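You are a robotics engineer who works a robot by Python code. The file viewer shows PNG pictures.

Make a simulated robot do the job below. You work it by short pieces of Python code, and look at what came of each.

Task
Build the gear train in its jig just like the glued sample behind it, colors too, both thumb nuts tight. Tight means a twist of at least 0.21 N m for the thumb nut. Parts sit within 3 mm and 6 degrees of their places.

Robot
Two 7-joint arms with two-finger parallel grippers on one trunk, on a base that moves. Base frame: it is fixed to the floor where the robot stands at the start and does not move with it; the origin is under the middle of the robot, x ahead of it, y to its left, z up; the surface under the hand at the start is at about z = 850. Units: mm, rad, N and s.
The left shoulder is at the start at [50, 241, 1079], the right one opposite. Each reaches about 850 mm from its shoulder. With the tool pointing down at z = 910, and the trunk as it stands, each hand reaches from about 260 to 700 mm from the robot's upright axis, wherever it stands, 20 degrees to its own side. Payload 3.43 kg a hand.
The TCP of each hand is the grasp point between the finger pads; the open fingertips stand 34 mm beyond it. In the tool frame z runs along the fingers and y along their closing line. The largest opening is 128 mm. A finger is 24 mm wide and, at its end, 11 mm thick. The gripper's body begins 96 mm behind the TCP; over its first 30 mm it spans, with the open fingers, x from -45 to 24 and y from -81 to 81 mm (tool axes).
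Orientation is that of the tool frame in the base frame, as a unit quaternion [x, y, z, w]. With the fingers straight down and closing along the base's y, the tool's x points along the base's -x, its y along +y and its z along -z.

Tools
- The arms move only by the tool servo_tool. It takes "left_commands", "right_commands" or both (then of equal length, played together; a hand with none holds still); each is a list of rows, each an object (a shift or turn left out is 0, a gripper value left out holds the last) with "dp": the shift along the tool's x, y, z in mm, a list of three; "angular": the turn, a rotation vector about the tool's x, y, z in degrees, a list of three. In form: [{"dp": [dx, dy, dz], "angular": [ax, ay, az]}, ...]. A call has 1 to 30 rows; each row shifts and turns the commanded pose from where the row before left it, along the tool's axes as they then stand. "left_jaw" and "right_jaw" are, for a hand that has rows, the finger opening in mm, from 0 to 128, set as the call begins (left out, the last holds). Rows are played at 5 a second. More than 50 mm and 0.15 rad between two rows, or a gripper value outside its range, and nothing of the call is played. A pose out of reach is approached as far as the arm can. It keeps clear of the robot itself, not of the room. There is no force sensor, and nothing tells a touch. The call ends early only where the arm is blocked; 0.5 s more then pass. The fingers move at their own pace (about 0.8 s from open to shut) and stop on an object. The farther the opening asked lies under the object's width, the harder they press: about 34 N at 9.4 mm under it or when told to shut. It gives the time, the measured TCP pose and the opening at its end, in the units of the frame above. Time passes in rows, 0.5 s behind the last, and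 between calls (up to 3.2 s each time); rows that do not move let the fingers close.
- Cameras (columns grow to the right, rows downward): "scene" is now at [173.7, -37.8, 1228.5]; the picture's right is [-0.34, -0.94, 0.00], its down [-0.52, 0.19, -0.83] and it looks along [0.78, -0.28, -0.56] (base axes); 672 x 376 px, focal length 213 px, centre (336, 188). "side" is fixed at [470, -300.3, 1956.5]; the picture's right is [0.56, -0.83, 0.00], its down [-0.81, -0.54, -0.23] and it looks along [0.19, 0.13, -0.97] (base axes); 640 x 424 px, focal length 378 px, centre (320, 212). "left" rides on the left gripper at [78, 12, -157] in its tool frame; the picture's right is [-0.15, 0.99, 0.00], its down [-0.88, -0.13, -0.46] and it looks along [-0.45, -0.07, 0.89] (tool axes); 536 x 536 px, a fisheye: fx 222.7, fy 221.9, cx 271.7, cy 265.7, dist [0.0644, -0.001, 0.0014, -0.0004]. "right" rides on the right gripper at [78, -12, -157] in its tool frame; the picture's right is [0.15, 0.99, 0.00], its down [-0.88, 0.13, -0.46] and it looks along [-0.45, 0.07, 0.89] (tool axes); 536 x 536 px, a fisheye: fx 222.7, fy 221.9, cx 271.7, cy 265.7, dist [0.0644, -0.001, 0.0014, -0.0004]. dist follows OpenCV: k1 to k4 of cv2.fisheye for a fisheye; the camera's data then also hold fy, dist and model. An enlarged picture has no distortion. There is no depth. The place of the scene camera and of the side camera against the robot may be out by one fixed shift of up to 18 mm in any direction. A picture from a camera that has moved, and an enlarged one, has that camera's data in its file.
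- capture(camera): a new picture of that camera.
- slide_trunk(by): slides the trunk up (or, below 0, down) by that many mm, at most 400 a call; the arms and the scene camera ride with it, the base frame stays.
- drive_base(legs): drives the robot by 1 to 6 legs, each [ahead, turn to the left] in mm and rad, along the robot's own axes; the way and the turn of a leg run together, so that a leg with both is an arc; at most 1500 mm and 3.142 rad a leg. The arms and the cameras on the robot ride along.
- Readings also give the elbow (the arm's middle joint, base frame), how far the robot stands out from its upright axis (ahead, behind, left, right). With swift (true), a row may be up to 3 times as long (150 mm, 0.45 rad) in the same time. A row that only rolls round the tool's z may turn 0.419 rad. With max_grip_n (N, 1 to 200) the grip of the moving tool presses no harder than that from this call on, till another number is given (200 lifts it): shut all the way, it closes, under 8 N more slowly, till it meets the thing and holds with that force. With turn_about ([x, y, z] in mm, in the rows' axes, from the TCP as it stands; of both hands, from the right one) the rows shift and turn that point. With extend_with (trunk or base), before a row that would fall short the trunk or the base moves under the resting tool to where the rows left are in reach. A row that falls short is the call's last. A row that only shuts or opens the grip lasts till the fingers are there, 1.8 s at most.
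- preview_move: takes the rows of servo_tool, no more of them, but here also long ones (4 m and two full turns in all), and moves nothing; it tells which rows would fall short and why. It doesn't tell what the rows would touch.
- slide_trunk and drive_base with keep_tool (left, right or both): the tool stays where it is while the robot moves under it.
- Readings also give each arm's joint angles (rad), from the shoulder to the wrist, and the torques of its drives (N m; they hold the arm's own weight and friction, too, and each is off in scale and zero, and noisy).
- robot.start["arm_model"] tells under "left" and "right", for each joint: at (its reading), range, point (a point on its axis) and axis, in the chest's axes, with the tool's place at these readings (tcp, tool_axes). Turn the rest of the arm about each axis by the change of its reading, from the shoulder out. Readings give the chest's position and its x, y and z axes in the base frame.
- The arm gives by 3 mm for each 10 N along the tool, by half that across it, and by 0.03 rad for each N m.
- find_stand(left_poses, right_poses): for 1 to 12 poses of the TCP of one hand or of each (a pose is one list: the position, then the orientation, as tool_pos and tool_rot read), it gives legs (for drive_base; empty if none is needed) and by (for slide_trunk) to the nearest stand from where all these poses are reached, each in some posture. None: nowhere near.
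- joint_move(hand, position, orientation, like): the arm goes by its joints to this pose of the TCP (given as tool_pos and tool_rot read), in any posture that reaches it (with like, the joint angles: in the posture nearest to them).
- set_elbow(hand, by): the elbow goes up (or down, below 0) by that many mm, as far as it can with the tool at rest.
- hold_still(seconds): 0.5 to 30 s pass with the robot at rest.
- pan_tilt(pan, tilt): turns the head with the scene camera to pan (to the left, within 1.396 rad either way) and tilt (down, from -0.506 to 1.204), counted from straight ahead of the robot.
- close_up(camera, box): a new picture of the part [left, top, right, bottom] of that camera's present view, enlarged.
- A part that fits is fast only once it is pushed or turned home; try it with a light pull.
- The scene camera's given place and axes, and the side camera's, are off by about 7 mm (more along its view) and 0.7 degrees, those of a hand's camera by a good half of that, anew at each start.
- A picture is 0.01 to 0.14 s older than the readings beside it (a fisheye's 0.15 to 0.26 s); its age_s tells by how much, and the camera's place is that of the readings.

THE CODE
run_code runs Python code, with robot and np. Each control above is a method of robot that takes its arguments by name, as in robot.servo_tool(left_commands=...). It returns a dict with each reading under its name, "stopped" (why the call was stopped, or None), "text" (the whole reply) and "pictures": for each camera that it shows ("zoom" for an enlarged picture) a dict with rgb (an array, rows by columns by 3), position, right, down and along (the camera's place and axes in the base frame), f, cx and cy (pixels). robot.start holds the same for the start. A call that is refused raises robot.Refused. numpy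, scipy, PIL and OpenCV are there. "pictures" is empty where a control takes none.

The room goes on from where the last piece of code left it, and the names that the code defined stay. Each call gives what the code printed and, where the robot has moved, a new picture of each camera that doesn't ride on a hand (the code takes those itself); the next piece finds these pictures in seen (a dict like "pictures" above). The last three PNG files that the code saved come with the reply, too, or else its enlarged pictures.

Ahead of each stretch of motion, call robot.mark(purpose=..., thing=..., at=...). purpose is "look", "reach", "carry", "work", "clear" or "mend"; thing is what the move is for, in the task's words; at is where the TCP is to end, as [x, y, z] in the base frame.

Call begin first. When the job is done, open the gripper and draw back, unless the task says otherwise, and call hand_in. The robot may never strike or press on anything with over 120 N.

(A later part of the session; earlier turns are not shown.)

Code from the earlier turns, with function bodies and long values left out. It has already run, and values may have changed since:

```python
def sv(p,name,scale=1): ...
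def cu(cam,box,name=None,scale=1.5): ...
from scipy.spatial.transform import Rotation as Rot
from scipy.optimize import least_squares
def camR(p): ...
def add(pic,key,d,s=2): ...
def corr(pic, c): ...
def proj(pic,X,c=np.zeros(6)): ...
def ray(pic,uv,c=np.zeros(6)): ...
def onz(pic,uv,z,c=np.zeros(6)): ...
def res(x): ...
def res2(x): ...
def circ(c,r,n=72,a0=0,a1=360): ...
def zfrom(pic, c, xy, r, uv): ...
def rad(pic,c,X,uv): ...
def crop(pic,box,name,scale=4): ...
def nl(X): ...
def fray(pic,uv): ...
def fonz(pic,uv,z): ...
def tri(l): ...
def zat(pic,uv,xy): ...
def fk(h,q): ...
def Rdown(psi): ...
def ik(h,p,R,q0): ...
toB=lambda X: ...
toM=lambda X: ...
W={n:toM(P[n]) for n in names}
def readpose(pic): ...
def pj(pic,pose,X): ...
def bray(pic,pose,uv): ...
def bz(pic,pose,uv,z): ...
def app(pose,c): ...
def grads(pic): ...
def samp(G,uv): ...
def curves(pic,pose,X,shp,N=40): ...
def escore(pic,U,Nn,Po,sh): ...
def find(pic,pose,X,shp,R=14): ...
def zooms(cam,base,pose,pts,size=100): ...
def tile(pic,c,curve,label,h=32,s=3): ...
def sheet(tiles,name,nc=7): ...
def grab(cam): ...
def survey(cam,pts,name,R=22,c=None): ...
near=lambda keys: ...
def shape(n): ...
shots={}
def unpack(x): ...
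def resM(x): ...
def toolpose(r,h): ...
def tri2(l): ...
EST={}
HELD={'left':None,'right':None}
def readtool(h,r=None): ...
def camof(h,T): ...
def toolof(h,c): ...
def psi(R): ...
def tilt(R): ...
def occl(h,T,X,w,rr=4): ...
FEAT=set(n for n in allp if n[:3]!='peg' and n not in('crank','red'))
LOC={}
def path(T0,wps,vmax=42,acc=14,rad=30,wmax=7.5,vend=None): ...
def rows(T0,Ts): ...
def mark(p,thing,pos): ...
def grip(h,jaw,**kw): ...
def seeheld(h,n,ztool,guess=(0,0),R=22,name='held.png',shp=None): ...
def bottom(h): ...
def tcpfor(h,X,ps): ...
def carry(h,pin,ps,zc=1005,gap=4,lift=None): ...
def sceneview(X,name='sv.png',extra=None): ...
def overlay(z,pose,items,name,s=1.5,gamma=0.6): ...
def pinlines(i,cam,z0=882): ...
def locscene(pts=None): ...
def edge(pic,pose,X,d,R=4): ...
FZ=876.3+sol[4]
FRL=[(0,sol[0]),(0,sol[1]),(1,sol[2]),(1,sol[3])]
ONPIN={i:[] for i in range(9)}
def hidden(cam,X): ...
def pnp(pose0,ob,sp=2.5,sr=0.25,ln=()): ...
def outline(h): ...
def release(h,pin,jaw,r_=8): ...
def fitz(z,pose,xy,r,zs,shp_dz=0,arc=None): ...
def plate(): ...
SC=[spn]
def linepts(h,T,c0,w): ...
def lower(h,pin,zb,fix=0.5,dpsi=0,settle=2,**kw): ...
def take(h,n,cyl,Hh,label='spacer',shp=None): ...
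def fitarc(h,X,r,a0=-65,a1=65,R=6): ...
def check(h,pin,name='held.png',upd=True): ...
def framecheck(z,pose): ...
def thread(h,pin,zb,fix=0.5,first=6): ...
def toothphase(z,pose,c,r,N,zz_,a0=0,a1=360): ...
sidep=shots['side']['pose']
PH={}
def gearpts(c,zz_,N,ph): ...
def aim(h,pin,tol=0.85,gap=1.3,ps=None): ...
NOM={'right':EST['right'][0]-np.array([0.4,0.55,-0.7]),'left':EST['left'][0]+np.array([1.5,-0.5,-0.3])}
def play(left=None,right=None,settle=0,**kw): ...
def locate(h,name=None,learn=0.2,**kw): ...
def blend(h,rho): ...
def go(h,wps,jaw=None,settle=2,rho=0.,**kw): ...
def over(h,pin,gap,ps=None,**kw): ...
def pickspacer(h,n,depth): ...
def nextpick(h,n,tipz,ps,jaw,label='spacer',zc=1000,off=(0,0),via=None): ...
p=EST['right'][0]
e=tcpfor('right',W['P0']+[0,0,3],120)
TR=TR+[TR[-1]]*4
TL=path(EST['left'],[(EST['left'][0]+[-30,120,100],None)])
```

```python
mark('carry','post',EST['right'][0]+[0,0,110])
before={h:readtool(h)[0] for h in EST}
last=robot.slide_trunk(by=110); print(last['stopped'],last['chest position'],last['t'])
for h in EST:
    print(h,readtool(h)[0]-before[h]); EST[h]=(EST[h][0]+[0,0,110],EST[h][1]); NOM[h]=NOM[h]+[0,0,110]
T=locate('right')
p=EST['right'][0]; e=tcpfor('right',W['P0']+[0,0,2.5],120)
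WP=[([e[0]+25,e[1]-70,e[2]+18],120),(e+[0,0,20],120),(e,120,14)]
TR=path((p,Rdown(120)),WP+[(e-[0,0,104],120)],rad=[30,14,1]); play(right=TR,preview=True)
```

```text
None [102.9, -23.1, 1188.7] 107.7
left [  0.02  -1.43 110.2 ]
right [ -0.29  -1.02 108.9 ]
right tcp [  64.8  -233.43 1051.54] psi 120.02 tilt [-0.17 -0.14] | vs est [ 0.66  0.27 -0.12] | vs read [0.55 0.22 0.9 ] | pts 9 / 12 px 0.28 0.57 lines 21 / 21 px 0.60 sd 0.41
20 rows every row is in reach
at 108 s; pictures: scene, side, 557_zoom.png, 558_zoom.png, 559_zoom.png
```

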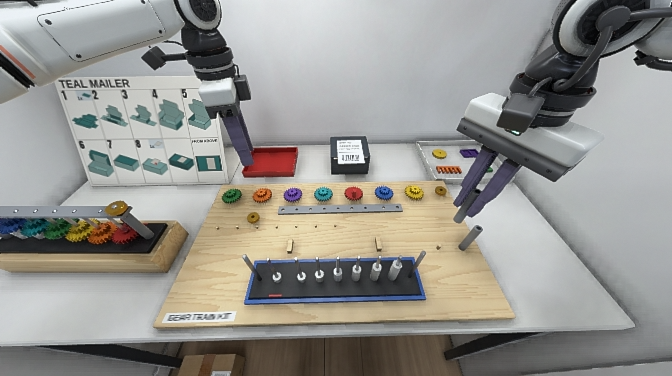

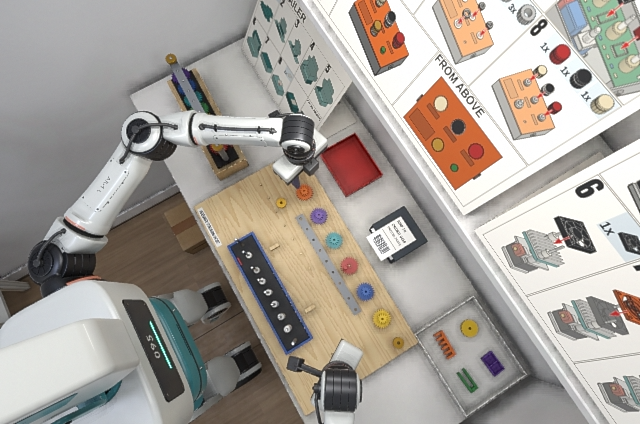

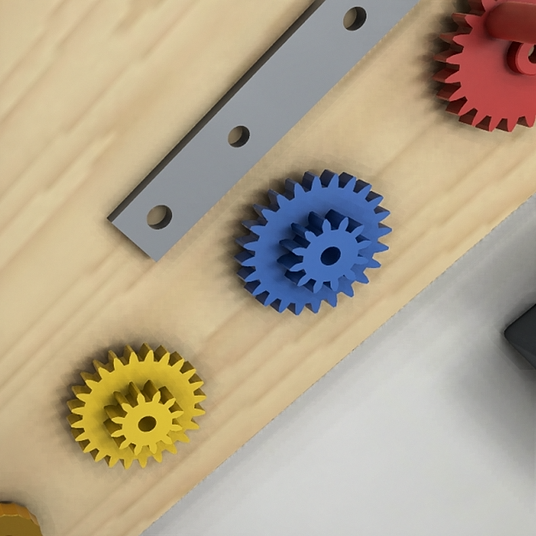

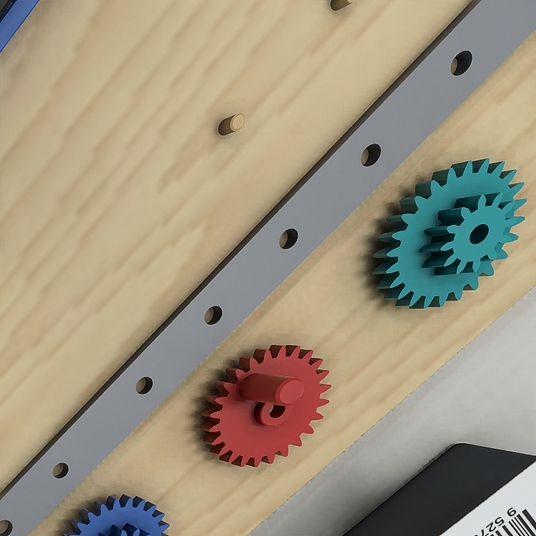

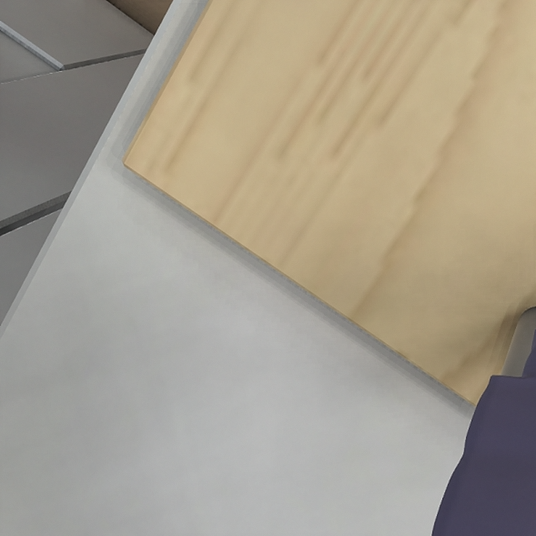

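```python
SC[0]=(SC[0][0]+[0,0,110],SC[0][1]); SC[0]=locscene([n for n in FEAT if n[0]!='P']); plate()
e=tcpfor('right',W['P0']+[0,0,2.5],120); mark('carry','post',e)
go('right',[([e[0]+25,e[1]-70,e[2]+18],120),(e+[0,0,20],120),(e,120,14)],rad=[30,14])
e=aim('right','P0'); sceneview(W['P0']);
```

```text
scene pose [-165.77   -1.09 1315.2 ] [  0.33  -0.   109.78] 18 med px 0.09 [0.39 0.46 0.1 ]
 plate shift n,l,turn(mm at end) [-0.04  0.06  0.26] pins 9 res 0.02 head [  0.31  -0.   109.79]
 right 17 rows: read [  -1.5   153.75 1057.94] off [-1.05  2.4   0.78] psi 120.1 w 14.8 t 111.6
right tcp [  -1.03  152.3  1057.01] psi 120.07 tilt [0.12 0.04] | vs est [-0.57  0.95 -0.15] | vs read [ 0.48 -1.45 -0.93] | pts 5 / 5 px 0.15 0.26 lines 2 / 2 px 0.51 sd 1.08
 held postA [-1.45 -0.08 -8.3 ] score 2.6
 bottom arc vs model [-0.15  0.02] score 3.3
 pin minus bottom [ 0.32 -0.88 -2.35] part tilt [ 0.19 -0.05]
 right 4 rows: read [  -0.83  151.41 1054.84] off [-0.13 -0.01 -1.12] psi 120.1 w 14.8 t 112.5
right tcp [   0.16  150.53 1055.02] psi 120.15 tilt [0.13 0.17] | vs est [ 0.86 -0.89 -0.94] | vs read [ 0.99 -0.88  0.18] | pts 5 / 5 px 0.09 0.14 lines 2 / 2 px 0.90 sd 1.04
 held postA [-1.45 -0.08 -8.3 ] score 2.6
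 bottom arc vs model [-0.02  0.  ] score 3.1
 pin minus bottom [-0.88  0.74 -0.36] part tilt [0.2  0.07]
 right 3 rows: read [  -0.6   151.86 1054.74] off [ 0.12  0.58 -0.28] psi 120.1 w 14.8 t 113.2
right tcp [  -1.    151.83 1055.44] psi 120.10 tilt [0.13 0.11] | vs est [-0.28  0.55  0.42] | vs read [-0.4  -0.03  0.7 ] | pts 5 / 5 px 0.12 0.13 lines 2 / 2 px 0.44 sd 1.02
 held postA [-1.45 -0.08 -8.3 ] score 2.6
 bottom arc vs model [ 0.02 -0.  ] score 3.3
 pin minus bottom [ 0.29 -0.49 -0.78] part tilt [0.2  0.02]
at 113 s; pictures: scene, side, held.png, sv.png
```

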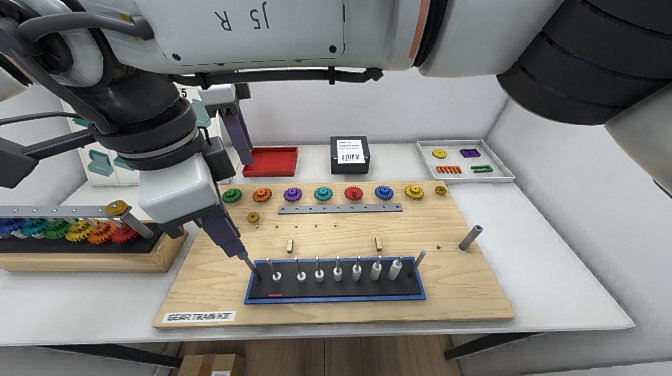

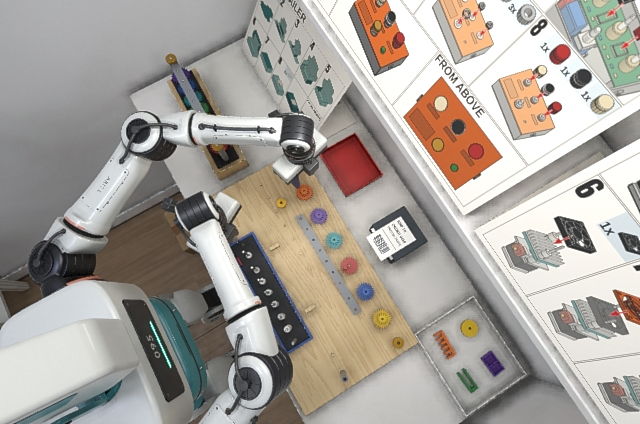

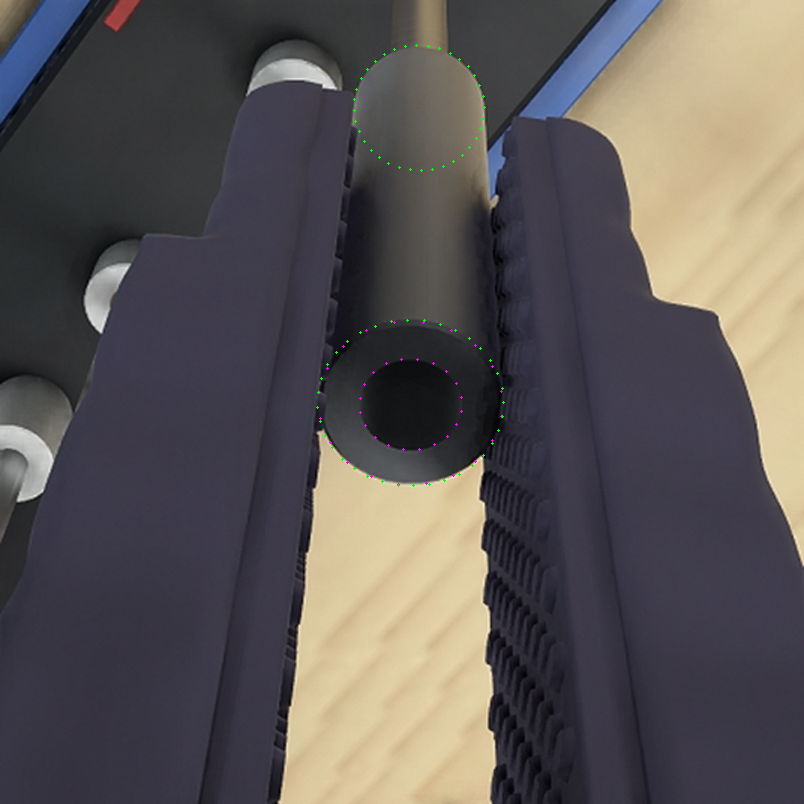

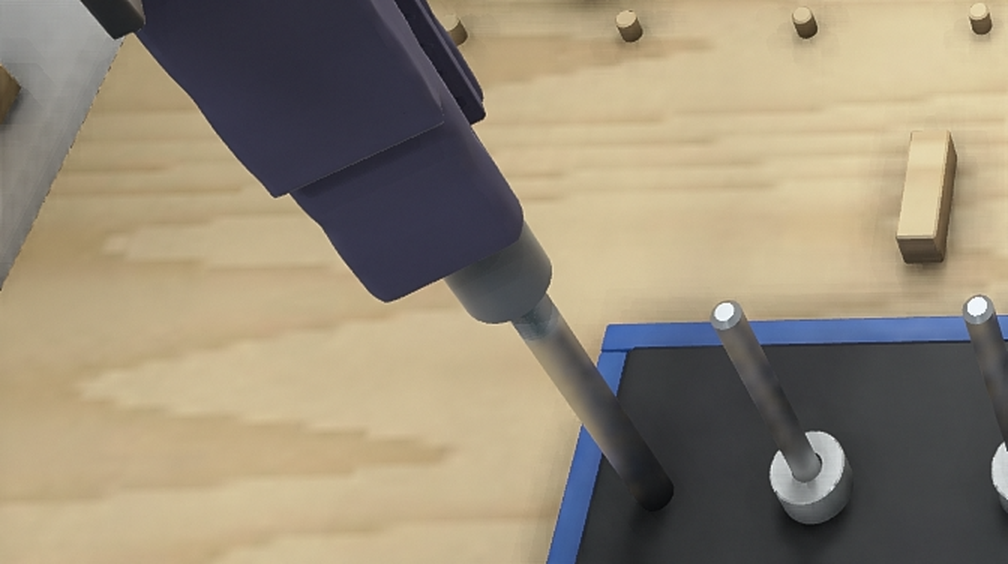

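```python
def scenearc(X,r,name='sv.png',half=70,R=8):
    z,_=sceneview(X,None); cam=SC[0]; d=cam[0]-X; a0=np.degrees(np.arctan2(d[1],d[0])); a=np.radians(np.linspace(a0-half,a0+half,30))
    f=lambda a: pj(z,cam,X+np.stack([r*np.cos(a),r*np.sin(a),0*a],1))
    U=f(a); t=f(a+1e-3)-U; n=np.stack([t[:,1],-t[:,0]],1); n/=np.linalg.norm(n,axis=1)[:,None]; b=np.zeros(2)
    for rr,st in [(R,.5),(.5,.1)]:
        g=np.arange(-rr,rr+1e-6,st); sh=b+np.stack(np.meshgrid(g,g),-1).reshape(-1,2); s=escore(z,U,n,np.zeros(30),sh); b=sh[s.argmax()]
    Y=bz(z,cam,pj(z,cam,X)+b,X[2]); return Y,s.max(),z
SC[0]=locscene([n for n in FEAT if n!='P0'])
T=EST['right']; b=T[0]+T[1]@bottom('right'); Y,sc,z=scenearc(b+[0,0,.3],8); print(b,Y,sc,W['P0'])
overlay(z,SC[0],[(circ(Y,8,40),(255,0,0)),(pinlines(0,SC[0]),(0,255,0))],'a.png',2)
Lc=LOC['right']; z=cu('right',[225,150,315,240]); overlay(z,Lc['cam'],[(pinlines(0,Lc['cam']),(0,255,0))]+[(np.linspace([-40,FRL[2][1],FZ],[40,FRL[2][1],FZ],20),(255,0,0))],'b.png',1.5); print(list(Lc['ob']))
```

```text
scene pose [-166.32   -1.09 1314.14] [ -0.22  -0.01 108.72] 22 med px 0.10 [0.14 0.17 0.08]
[ -0.06 150.55 983.74] [  0.03 150.71 984.04] 4.386990636696794 [  0.23 150.06 982.96]
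['nutA', 'orange', 'B1', 'purple', 'green']
at 113 s; pictures: a.png, b.png
```

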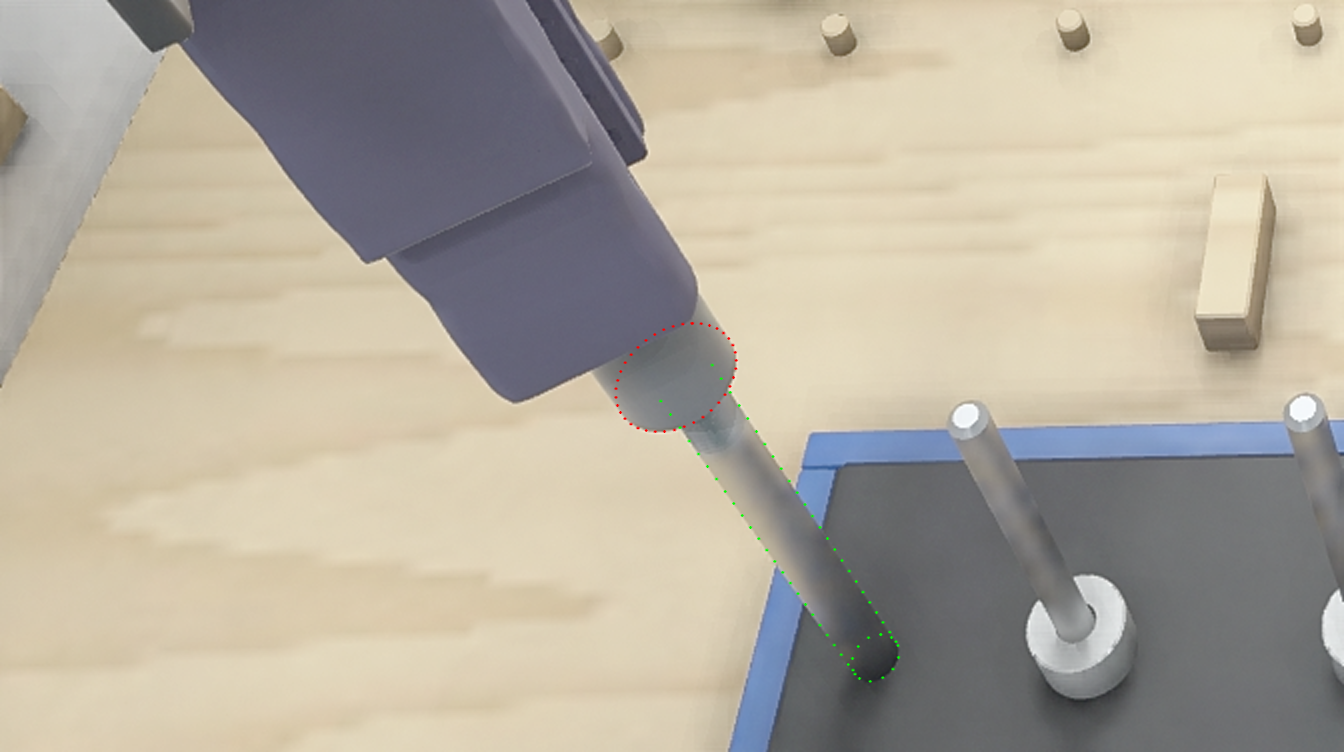

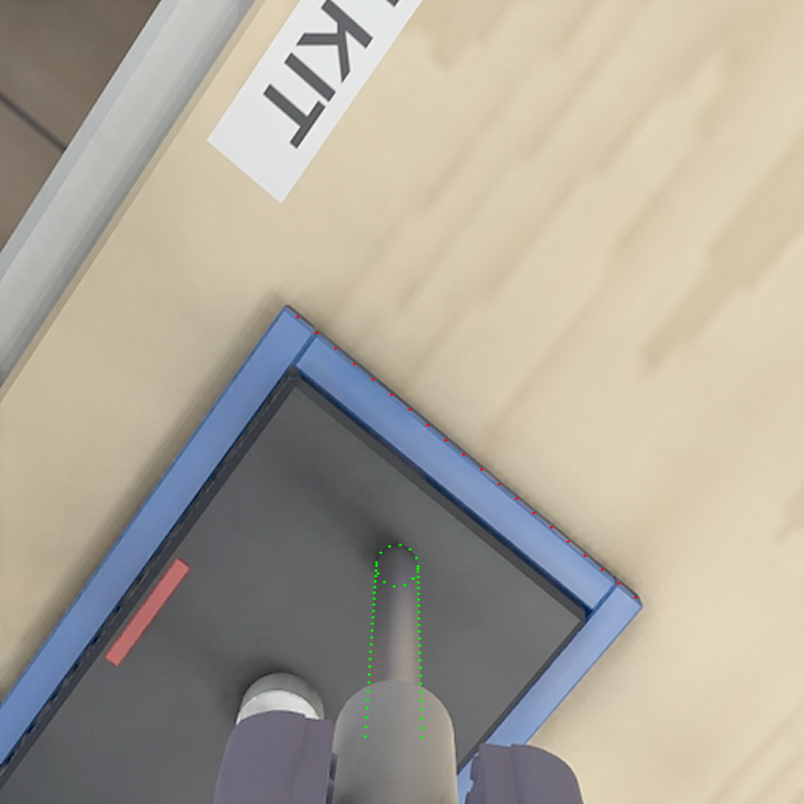

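```python
thread('right','P0',881.7,fix=0.5)
assert abs(readtool('right')[0][2]-bottom('right')[2]-882)<3
release('right','P0',28); ONPIN[0].append((8,882,962))
nextpick('right','postB',958,120,30,label='post',zc=998)
plate(); T=locate('right')
pickspacer('right','postB',42)
```

```text
right 4 rows: read [  -1.45  151.78 1046.34] off [-0.59  0.2  -2.32] psi 120.1 w 14.8 t 114.5
 right 8 rows: read [ -0.38 151.85 952.94] off [ 0.48  0.27 -0.46] psi 120.1 w 14.8 t 116.3
 bottom by reading 881.2  torques [9.18, 1.89, 5.45, -1.81, -0.27, -0.09, 0.03]
 right 1 rows: read [ -0.22 153.15 951.84] off [ 0.64  1.56 -1.56] psi 120.1 w 27.8 t 117.1
 right 21 rows: read [  62.86 -290.12  992.64] off [-2.11 -0.18  0.64] psi 120.2 w 30.0 t 121.4
 plate shift n,l,turn(mm at end) [0.   0.18 0.39] pins 9 res 0.01 head [ -0.17   0.   108.83]
right tcp [  63.17 -291.09  992.86] psi 120.11 tilt [-0.24 -0.18] | vs est [-1.8  -1.15  0.86] | vs read [ 0.31 -0.97  0.22] | pts 7 / 7 px 0.12 0.32 lines 8 / 10 px 0.25 sd 0.33
 right 6 rows: read [  62.9  -288.33  943.64] off [-2.08  1.61  1.69] psi 120.2 w 30.0 t 123.0
 right 1 rows: read [  62.94 -288.42  943.54] off [-2.04  1.52  1.59] psi 119.6 w 14.6 t 123.7
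right tcp [  63.89 -289.53  942.89] psi 119.72 tilt [-0.34 -0.14] | vs est [-1.09  0.41  0.94] | vs read [ 0.95 -1.1  -0.65] | pts 4 / 4 px 0.07 0.17 lines 7 / 7 px 0.23 sd 0.6
 expected [-0.89  0.7  -7.07]
 held postB [-1.39 -0.07 -7.07] score 2.0
at 124 s; pictures: scene, side, held.png
```

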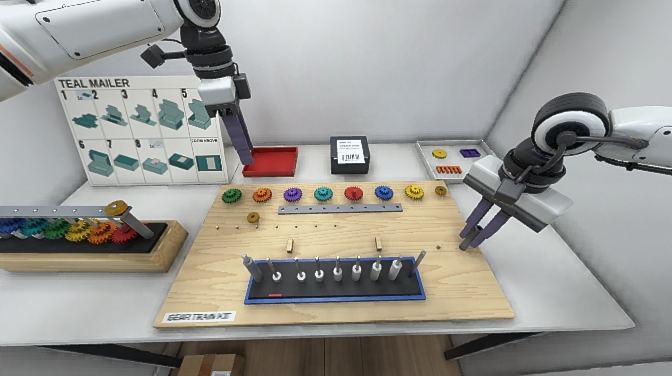

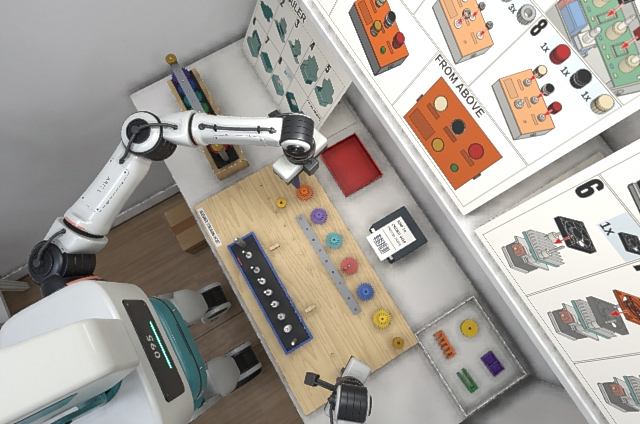

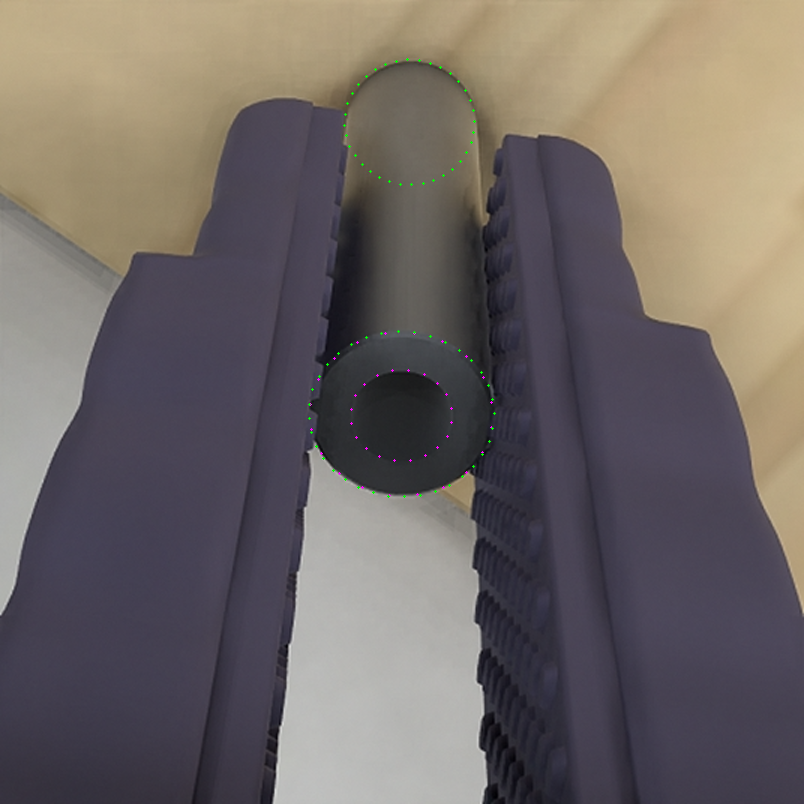

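```python
carry('right','P8',120,lift=985,gap=2.5)
e=aim('right','P8',tol=0.95)
T=EST['right']; b=T[0]+T[1]@bottom('right'); sceneview(W['P8']);
```

```text
right 13 rows: read [  -1.97 -146.33 1058.64] off [-0.96  2.25  0.25] psi 120.1 w 14.6 t 126.4
right tcp [  -1.4  -146.12 1058.4 ] psi 120.01 tilt [-0.08 -0.2 ] | vs est [-0.38  2.46  0.01] | vs read [ 0.58  0.21 -0.24] | pts 13 / 14 px 0.20 1.01 lines 20 / 20 px 0.18 sd 0.2
 held postB [-1.37 -0.13 -7.07] score 2.3
 bottom arc vs model [-0.05  0.16] score 3.6
 pin minus bottom [ 0.32 -2.24 -2.51] part tilt [ 0.04 -0.18]
 right 4 rows: read [  -1.09 -149.35 1056.24] off [-0.01 -0.98 -0.95] psi 120.1 w 14.6 t 127.3
right tcp [  -1.2  -148.19 1057.77] psi 120.04 tilt [-0.05 -0.19] | vs est [-0.12  0.17  0.58] | vs read [-0.1   1.16  1.52] | pts 13 / 14 px 0.16 1.11 lines 20 / 20 px 0.18 sd 0.2
 held postB [-1.37 -0.13 -7.07] score 2.4
 bottom arc vs model [-0.   -0.02] score 2.8
 pin minus bottom [ 0.09 -0.17 -1.88] part tilt [ 0.06 -0.18]
at 127 s; pictures: scene, side, held.png, sv.png
```

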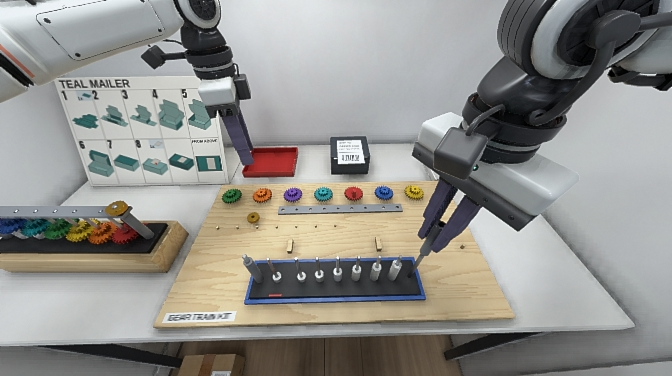

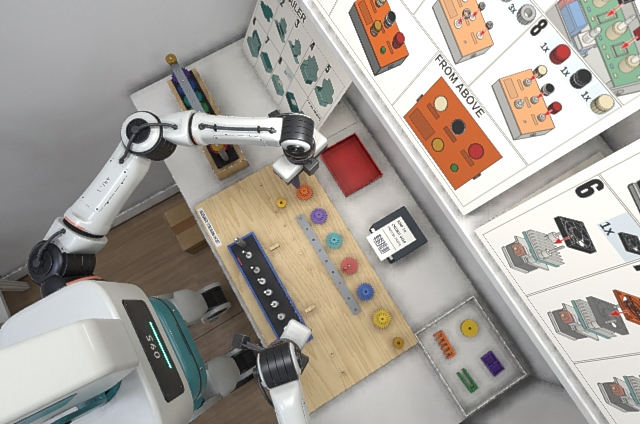

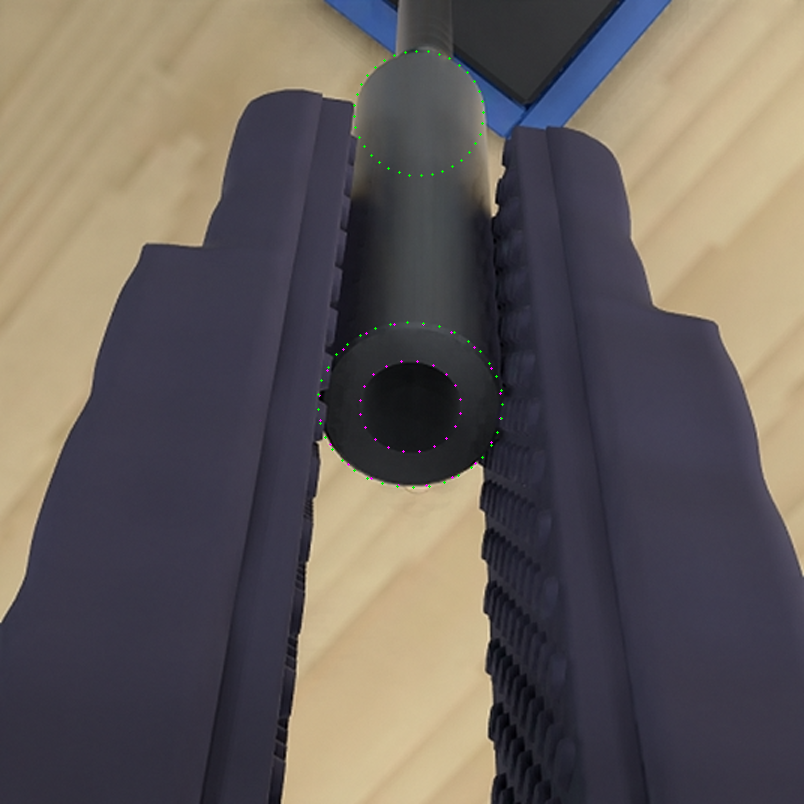

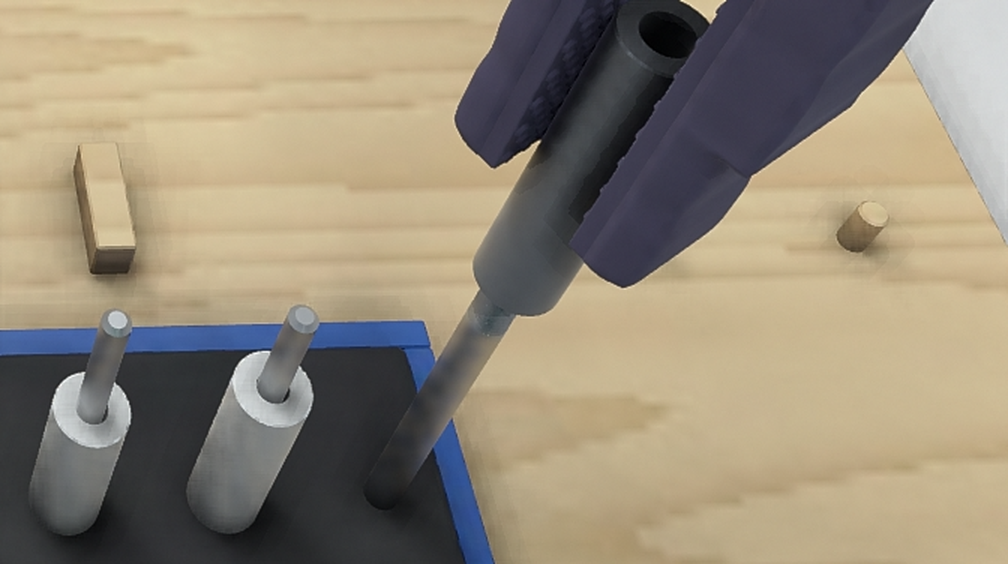

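```python
thread('right','P8',881.7,fix=0.5)
assert abs(readtool('right')[0][2]-bottom('right')[2]-882)<3
release('right','P8',28); ONPIN[8].append((8,882,962))
# open wide only once the fingers are above the studs
p=EST['right'][0]; e=np.array([*W['red'][:2],893+34]); mark('reach','red gear',e)
blend('right',0); T0=(EST['right'][0],Rdown(psi(EST['right'][1]))); EST['right']=T0
TR=path(T0,[([p[0],p[1],1040],None,30),([e[0],e[1],1000],112.5),(e,112.5,25)],rad=[18,40])
play(right=TR,rj=66,settle=2)
plate(); T=locate('right'); Lc=LOC['right']
u=pj(Lc['base'],Lc['cam'],W['red']); z=cu('right',[int(u[0]-50),int(u[1]-50),int(u[0]+50),int(u[1]+50)])
uv,sc,cv=find(z,Lc['cam'],W['red'],shape('red'),12); o=[o for o in shots['side']['ob'] if o[0]=='red'][-1]
X,er=tri2([(z,Lc['cam'],uv),(o[1],sidep,o[2])]); print('red hub',X,er,sc)
overlay(z,Lc['cam'],[(gearpts(W['red'],882.7,24,0),(0,255,255)),(circ(X,3.3,20),(0,255,0)),(gearpts(W['red'],875.7,24,0)[2::3],(255,255,0))],'a.png',2)
```

```text
right 4 rows: read [  -3.39 -147.78 1049.74] off [-2.24  0.49 -0.15] psi 120.1 w 14.6 t 128.4
 right 8 rows: read [  -1.94 -149.2   953.24] off [-0.79 -0.92 -1.39] psi 120.1 w 14.6 t 130.3
 bottom by reading 880.3  torques [7.52, -1.06, 4.91, -1.16, 0.07, 0.36, -0.01]
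 right 1 rows: read [  -2.03 -149.24  953.14] off [-0.88 -0.97 -1.49] psi 120.1 w 27.8 t 131.1
 right 17 rows: read [227.64 -54.97 926.64] off [-2.19  1.04 -0.36] psi 112.8 w 66.0 t 134.7
 plate shift n,l,turn(mm at end) [-0.11  0.15  0.5 ] pins 8 res 0.03 head [ -0.13   0.04 108.83]
right tcp [227.91 -56.27 925.6 ] psi 112.82 tilt [0.09 0.15] | vs est [-1.92 -0.26 -1.4 ] | vs read [ 0.27 -1.31 -1.04] | pts 6 / 7 px 0.11 0.17 lines 5 / 7 px 0.09 sd 0.38
red hub [229.83 -56.03 887.51] 0.04895782106681815 2.9919114020805524
at 135 s; pictures: scene, side, a.png
```

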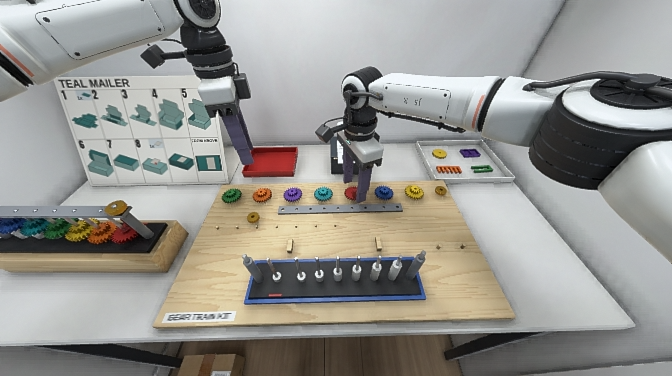

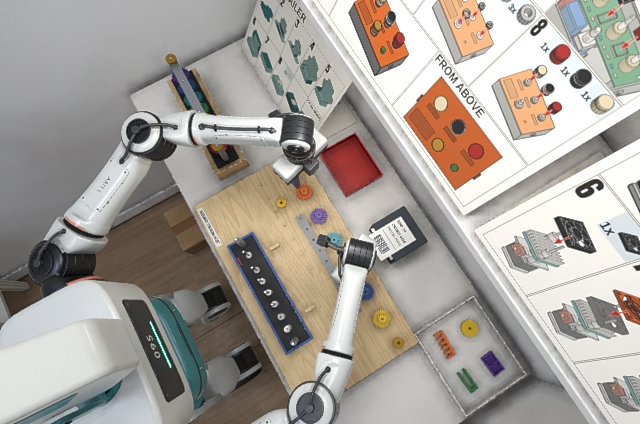

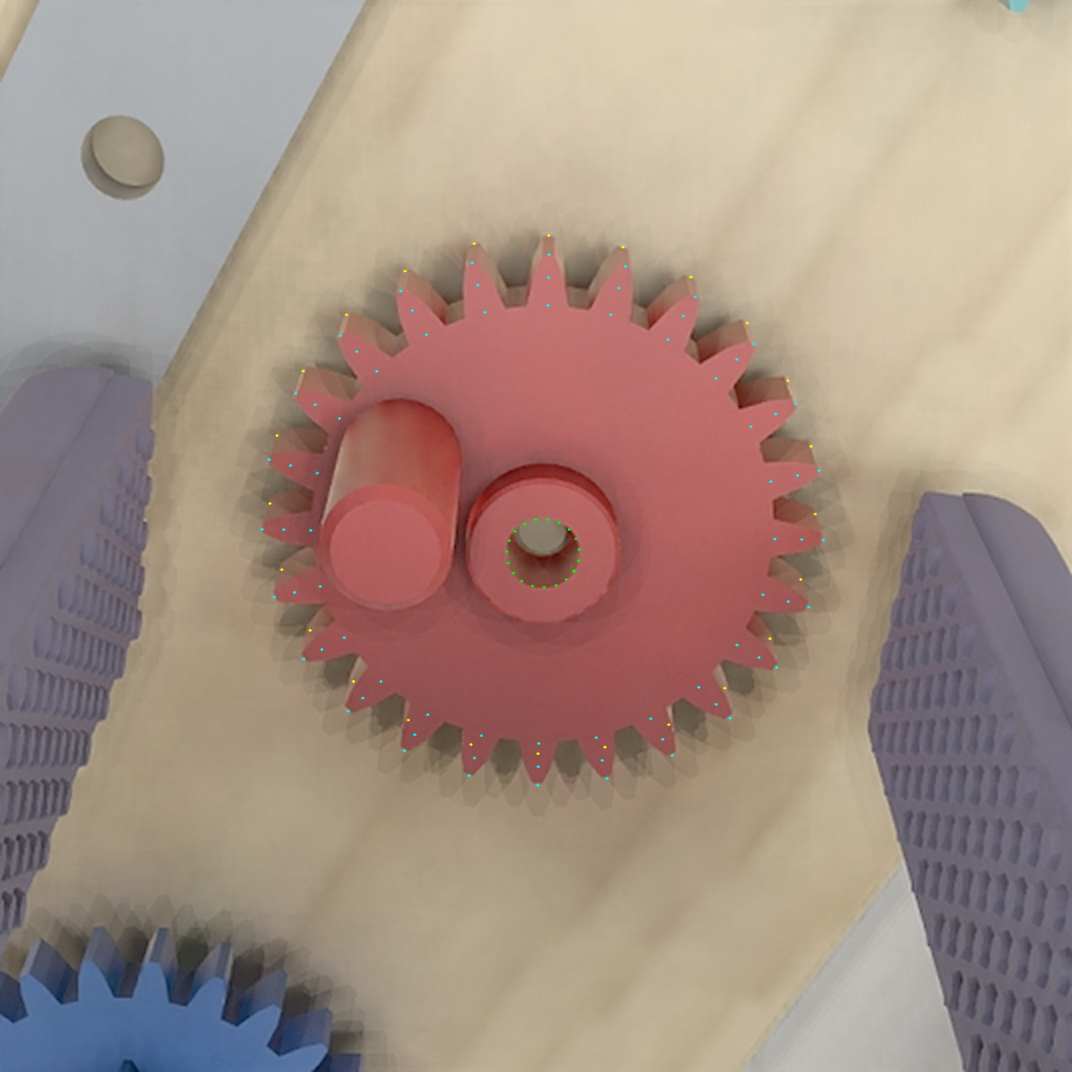

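```python
W['red'][2]=887.6
e=np.array([*W['red'][:2],877.8+34]); mark('reach','red gear',e)
go('right',[(e,112.5)],vmax=10,acc=6,settle=2,rho=0.5)
T=locate('right','a.png'); print('tips z',T[0][2]-34,'gear in tool',(W['red']-T[0])@T[1])
```

```text
right 6 rows: read [230.51 -54.71 910.14] off [ 0.68  1.3  -1.66] psi 112.3 w 66.0 t 136.0
right tcp [230.23 -56.25 910.59] psi 112.37 tilt [0.1  0.13] | vs est [ 0.39 -0.24 -1.21] | vs read [-0.28 -1.54  0.45] | pts 5 / 6 px 0.11 0.18 lines 5 / 6 px 0.10 sd 0.34
tips z 876.5860787022621 gear in tool [ 0.34 -0.33 22.99]
at 136 s; pictures: scene, side, a.png
```

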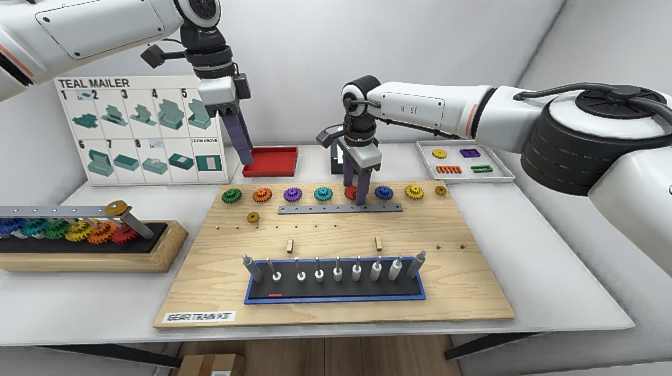

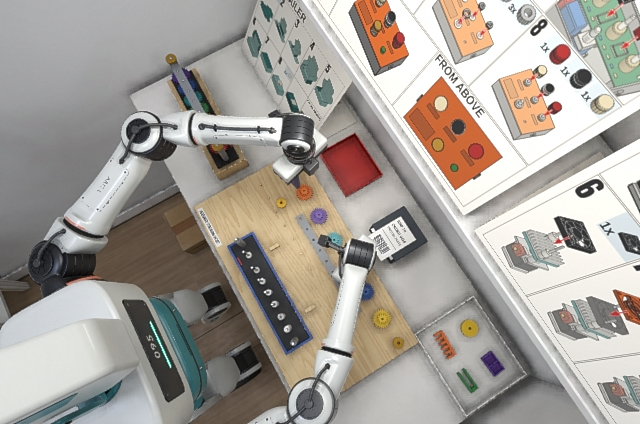

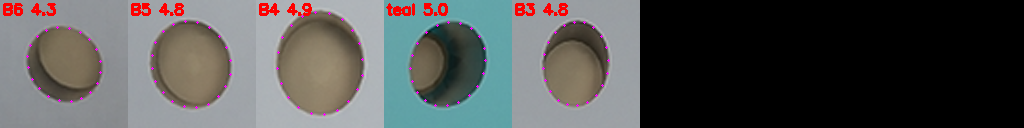

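```python
def toothout(N):
    prof=[(22.0,1.72),(22.8,1.6),(23.6,1.42),(24.4,1.15),(25.2,0.82)] if N==24 else [(10.2,1.42),(11.0,1.42),(11.8,1.3),(12.6,1.0),(13.3,0.68)]
    Ps=[];Ds=[]
    for k in range(N):
        a=2*np.pi*k/N; er=np.array([np.cos(a),np.sin(a),0]); et=np.array([-er[1],er[0],0])
        for j,(r,t) in enumerate(prof):
            sl=(prof[min(j+1,4)][1]-prof[max(j-1,0)][1])/(prof[min(j+1,4)][0]-prof[max(j-1,0)][0])
            for s_ in(-1,1): Ps.append(er*r+et*t*s_); Ds.append(er+et*sl*s_)
        Ps.append(er*(N+2)); Ds.append(et)
    return np.array(Ps),np.array(Ds)
def gearfit(z,cam,c,ph,N,keep=None,free=True):
    """top face of a toothed wheel: centre c (world), tooth angle ph; returns centre, angle, tilt"""
    P0_,D0=toothout(N); x=np.r_[c,ph,0,0,0]
    def mk(x):
        R=Rot.from_rotvec(np.radians([-x[5],x[4],0])).as_matrix()@Rot.from_rotvec([0,0,np.radians(x[3])]).as_matrix()
        Nn=np.stack([D0[:,1],-D0[:,0],0*D0[:,0]],1); Nn/=np.linalg.norm(Nn,axis=1)[:,None]
        a=np.arctan2(P0_[:,1],P0_[:,0]); k=np.round(a/(2*np.pi/N))*2*np.pi/N; cen=np.stack([np.cos(k),np.sin(k),0*k],1)*np.minimum(np.linalg.norm(P0_,axis=1),N+1)[:,None]
        Nn*=np.sign(((P0_-cen)*Nn).sum(1))[:,None]
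        return x[:3]+(P0_+Nn*x[6])@R.T,D0@R.T
    for R_ in(4,2.5,2):
        X,D=mk(x); u,n,ok=edge(z,cam,X,D,R_)
        if keep is not None: ok&=keep(X)
        f=lambda y: np.r_[((pj(z,cam,mk(y)[0])-u)*n).sum(1)[ok]/0.5,(y[2]-c[2])/(0.5 if free else .01),y[4:6]/(2 if free else .01),y[6]/.2]
        s=least_squares(f,x,loss='cauchy'); x=s.x
    return x,mk(x)[0][ok],np.median(abs(s.fun[:-4]))*0.5,int(ok.sum())
def gearheld(h,name='held.png'):
    H=HELD[h]; Lc=LOC[h]; T=Lc['T']; cam=Lc['cam']; z=Lc['heldpic']; w=last[h+'_width']
    c=T[0]+T[1]@(H['top']+[0,0,H['dw']]); ph=psi(T[1])+H['dph']
    Hs=HELD[h]; HELD[h]=None
    keep=lambda X: np.array([not occl(h,T,q,w,rr=1) for q in X])
    x,X,res,n=gearfit(z,cam,c,ph,24,keep); HELD[h]=Hs
    H['dph']=x[3]-psi(T[1]); print(' wheel centre vs hole',x[:3]-c,'angle %.2f'%x[3],'tilt',x[4:6],'fat %.2f'%x[6],'res %.2f n %d'%(res,n))
    overlay(z,cam,[(X,(0,255,255)),(circ(T[0]+T[1]@H['top'],3.3,20),(255,255,255))],name,1.5); return x
def takegear(h,n,Hh):
    dw=5 if n=='red' else 10
    take(h,n,[(26,dw,dw+7),(14,0,dw)],Hh,n+' gear',[(3.3,0,0)])
    HELD[h].update(dw=dw,dph=PH[n][0]-(15 if n=='red' else 0)-psi(LOC[h]['T'][1])); return gearheld(h)
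grip('right',0)
x=takegear('right','red',13)
```

```text
right 1 rows: read [230.55 -54.8  910.14] off [ 0.32  1.45 -0.45] psi 112.3 w 50.4 t 137.2
right tcp [230.07 -56.22 910.53] psi 112.34 tilt [0.12 0.15] | vs est [-0.16  0.02 -0.05] | vs read [-0.48 -1.42  0.39] | pts 5 / 6 px 0.19 0.21 lines 6 / 6 px 0.19 sd 0.36
 expected [ 0.25 -0.21 22.93]
 held red [ 0.23 -0.06 22.93] score 2.6
 wheel centre vs hole [ 0.1 -0.2 -0.6] angle -0.04 tilt [-0.21 -0.13] fat -0.00 res 0.12 n 195
at 137 s; pictures: scene, side, held.png
```

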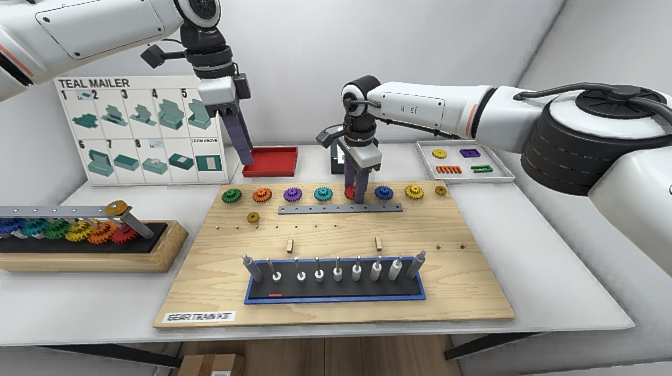

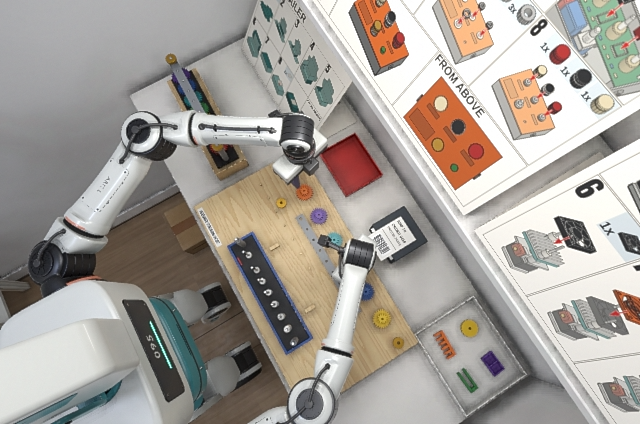

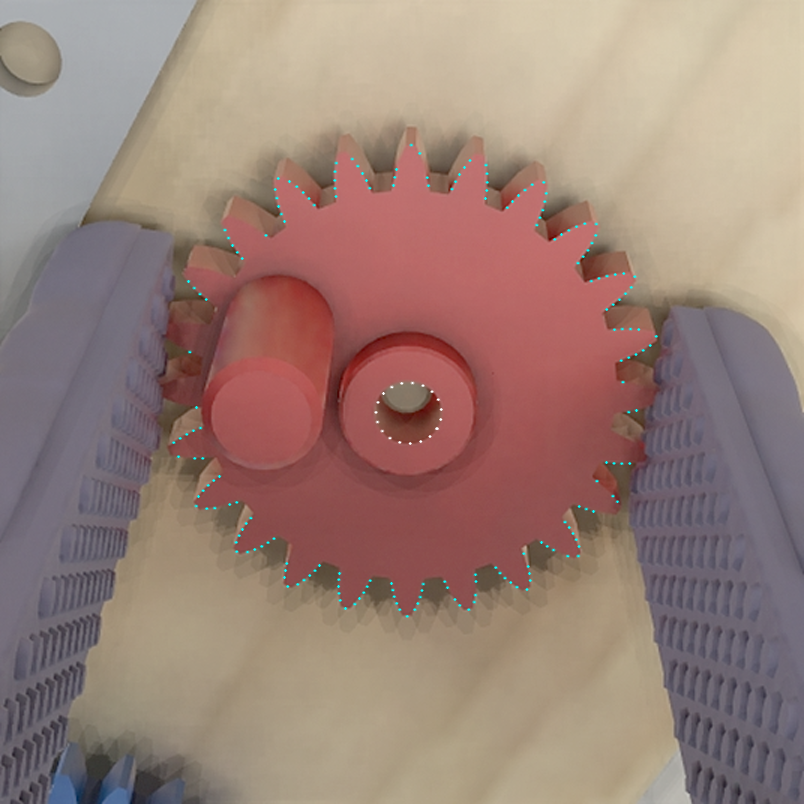

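```python
HELD['right']['H']=17.8
p=EST['right'][0]; e=tcpfor('right',W['P1']+[0,0,2.5],112.4)
play(right=path((p,Rdown(112.4)),[([p[0],p[1],1015],None),(e+[0,0,30],112.4),(e-[0,0,80],112.4)],rad=[35,18]),preview=True)
carry('right','P1',112.4,lift=975,gap=2.5)
e=check('right','P1'); x=gearheld('right'); z,_=sceneview(W['red']-[0,0,12],'a.png'); zq=cu('side',[295,235,402,306],'b.png',2)
```

```text
17 rows every row is in reach
 right 17 rows: read [   0.12  113.78 1012.94] off [-0.02 -0.03 -0.29] psi 112.4 w 50.4 t 140.7
right tcp [   0.46  113.27 1013.66] psi 112.34 tilt [-0.17 -0.07] | vs est [ 0.32 -0.55  0.43] | vs read [ 0.34 -0.51  0.72] | pts 8 / 8 px 0.15 0.65 lines 19 / 19 px 0.66 sd 0.19
 held red [ 0.2  -0.07 22.93] score 2.8
 pin minus bottom [-0.2   0.6  -2.93] part tilt [-0.17 -0.07]
 wheel centre vs hole [ 0.07 -0.15 -0.48] angle -0.05 tilt [0.17 0.13] fat -0.01 res 0.12 n 201
at 141 s; pictures: scene, side, held.png, a.png, b.png
```

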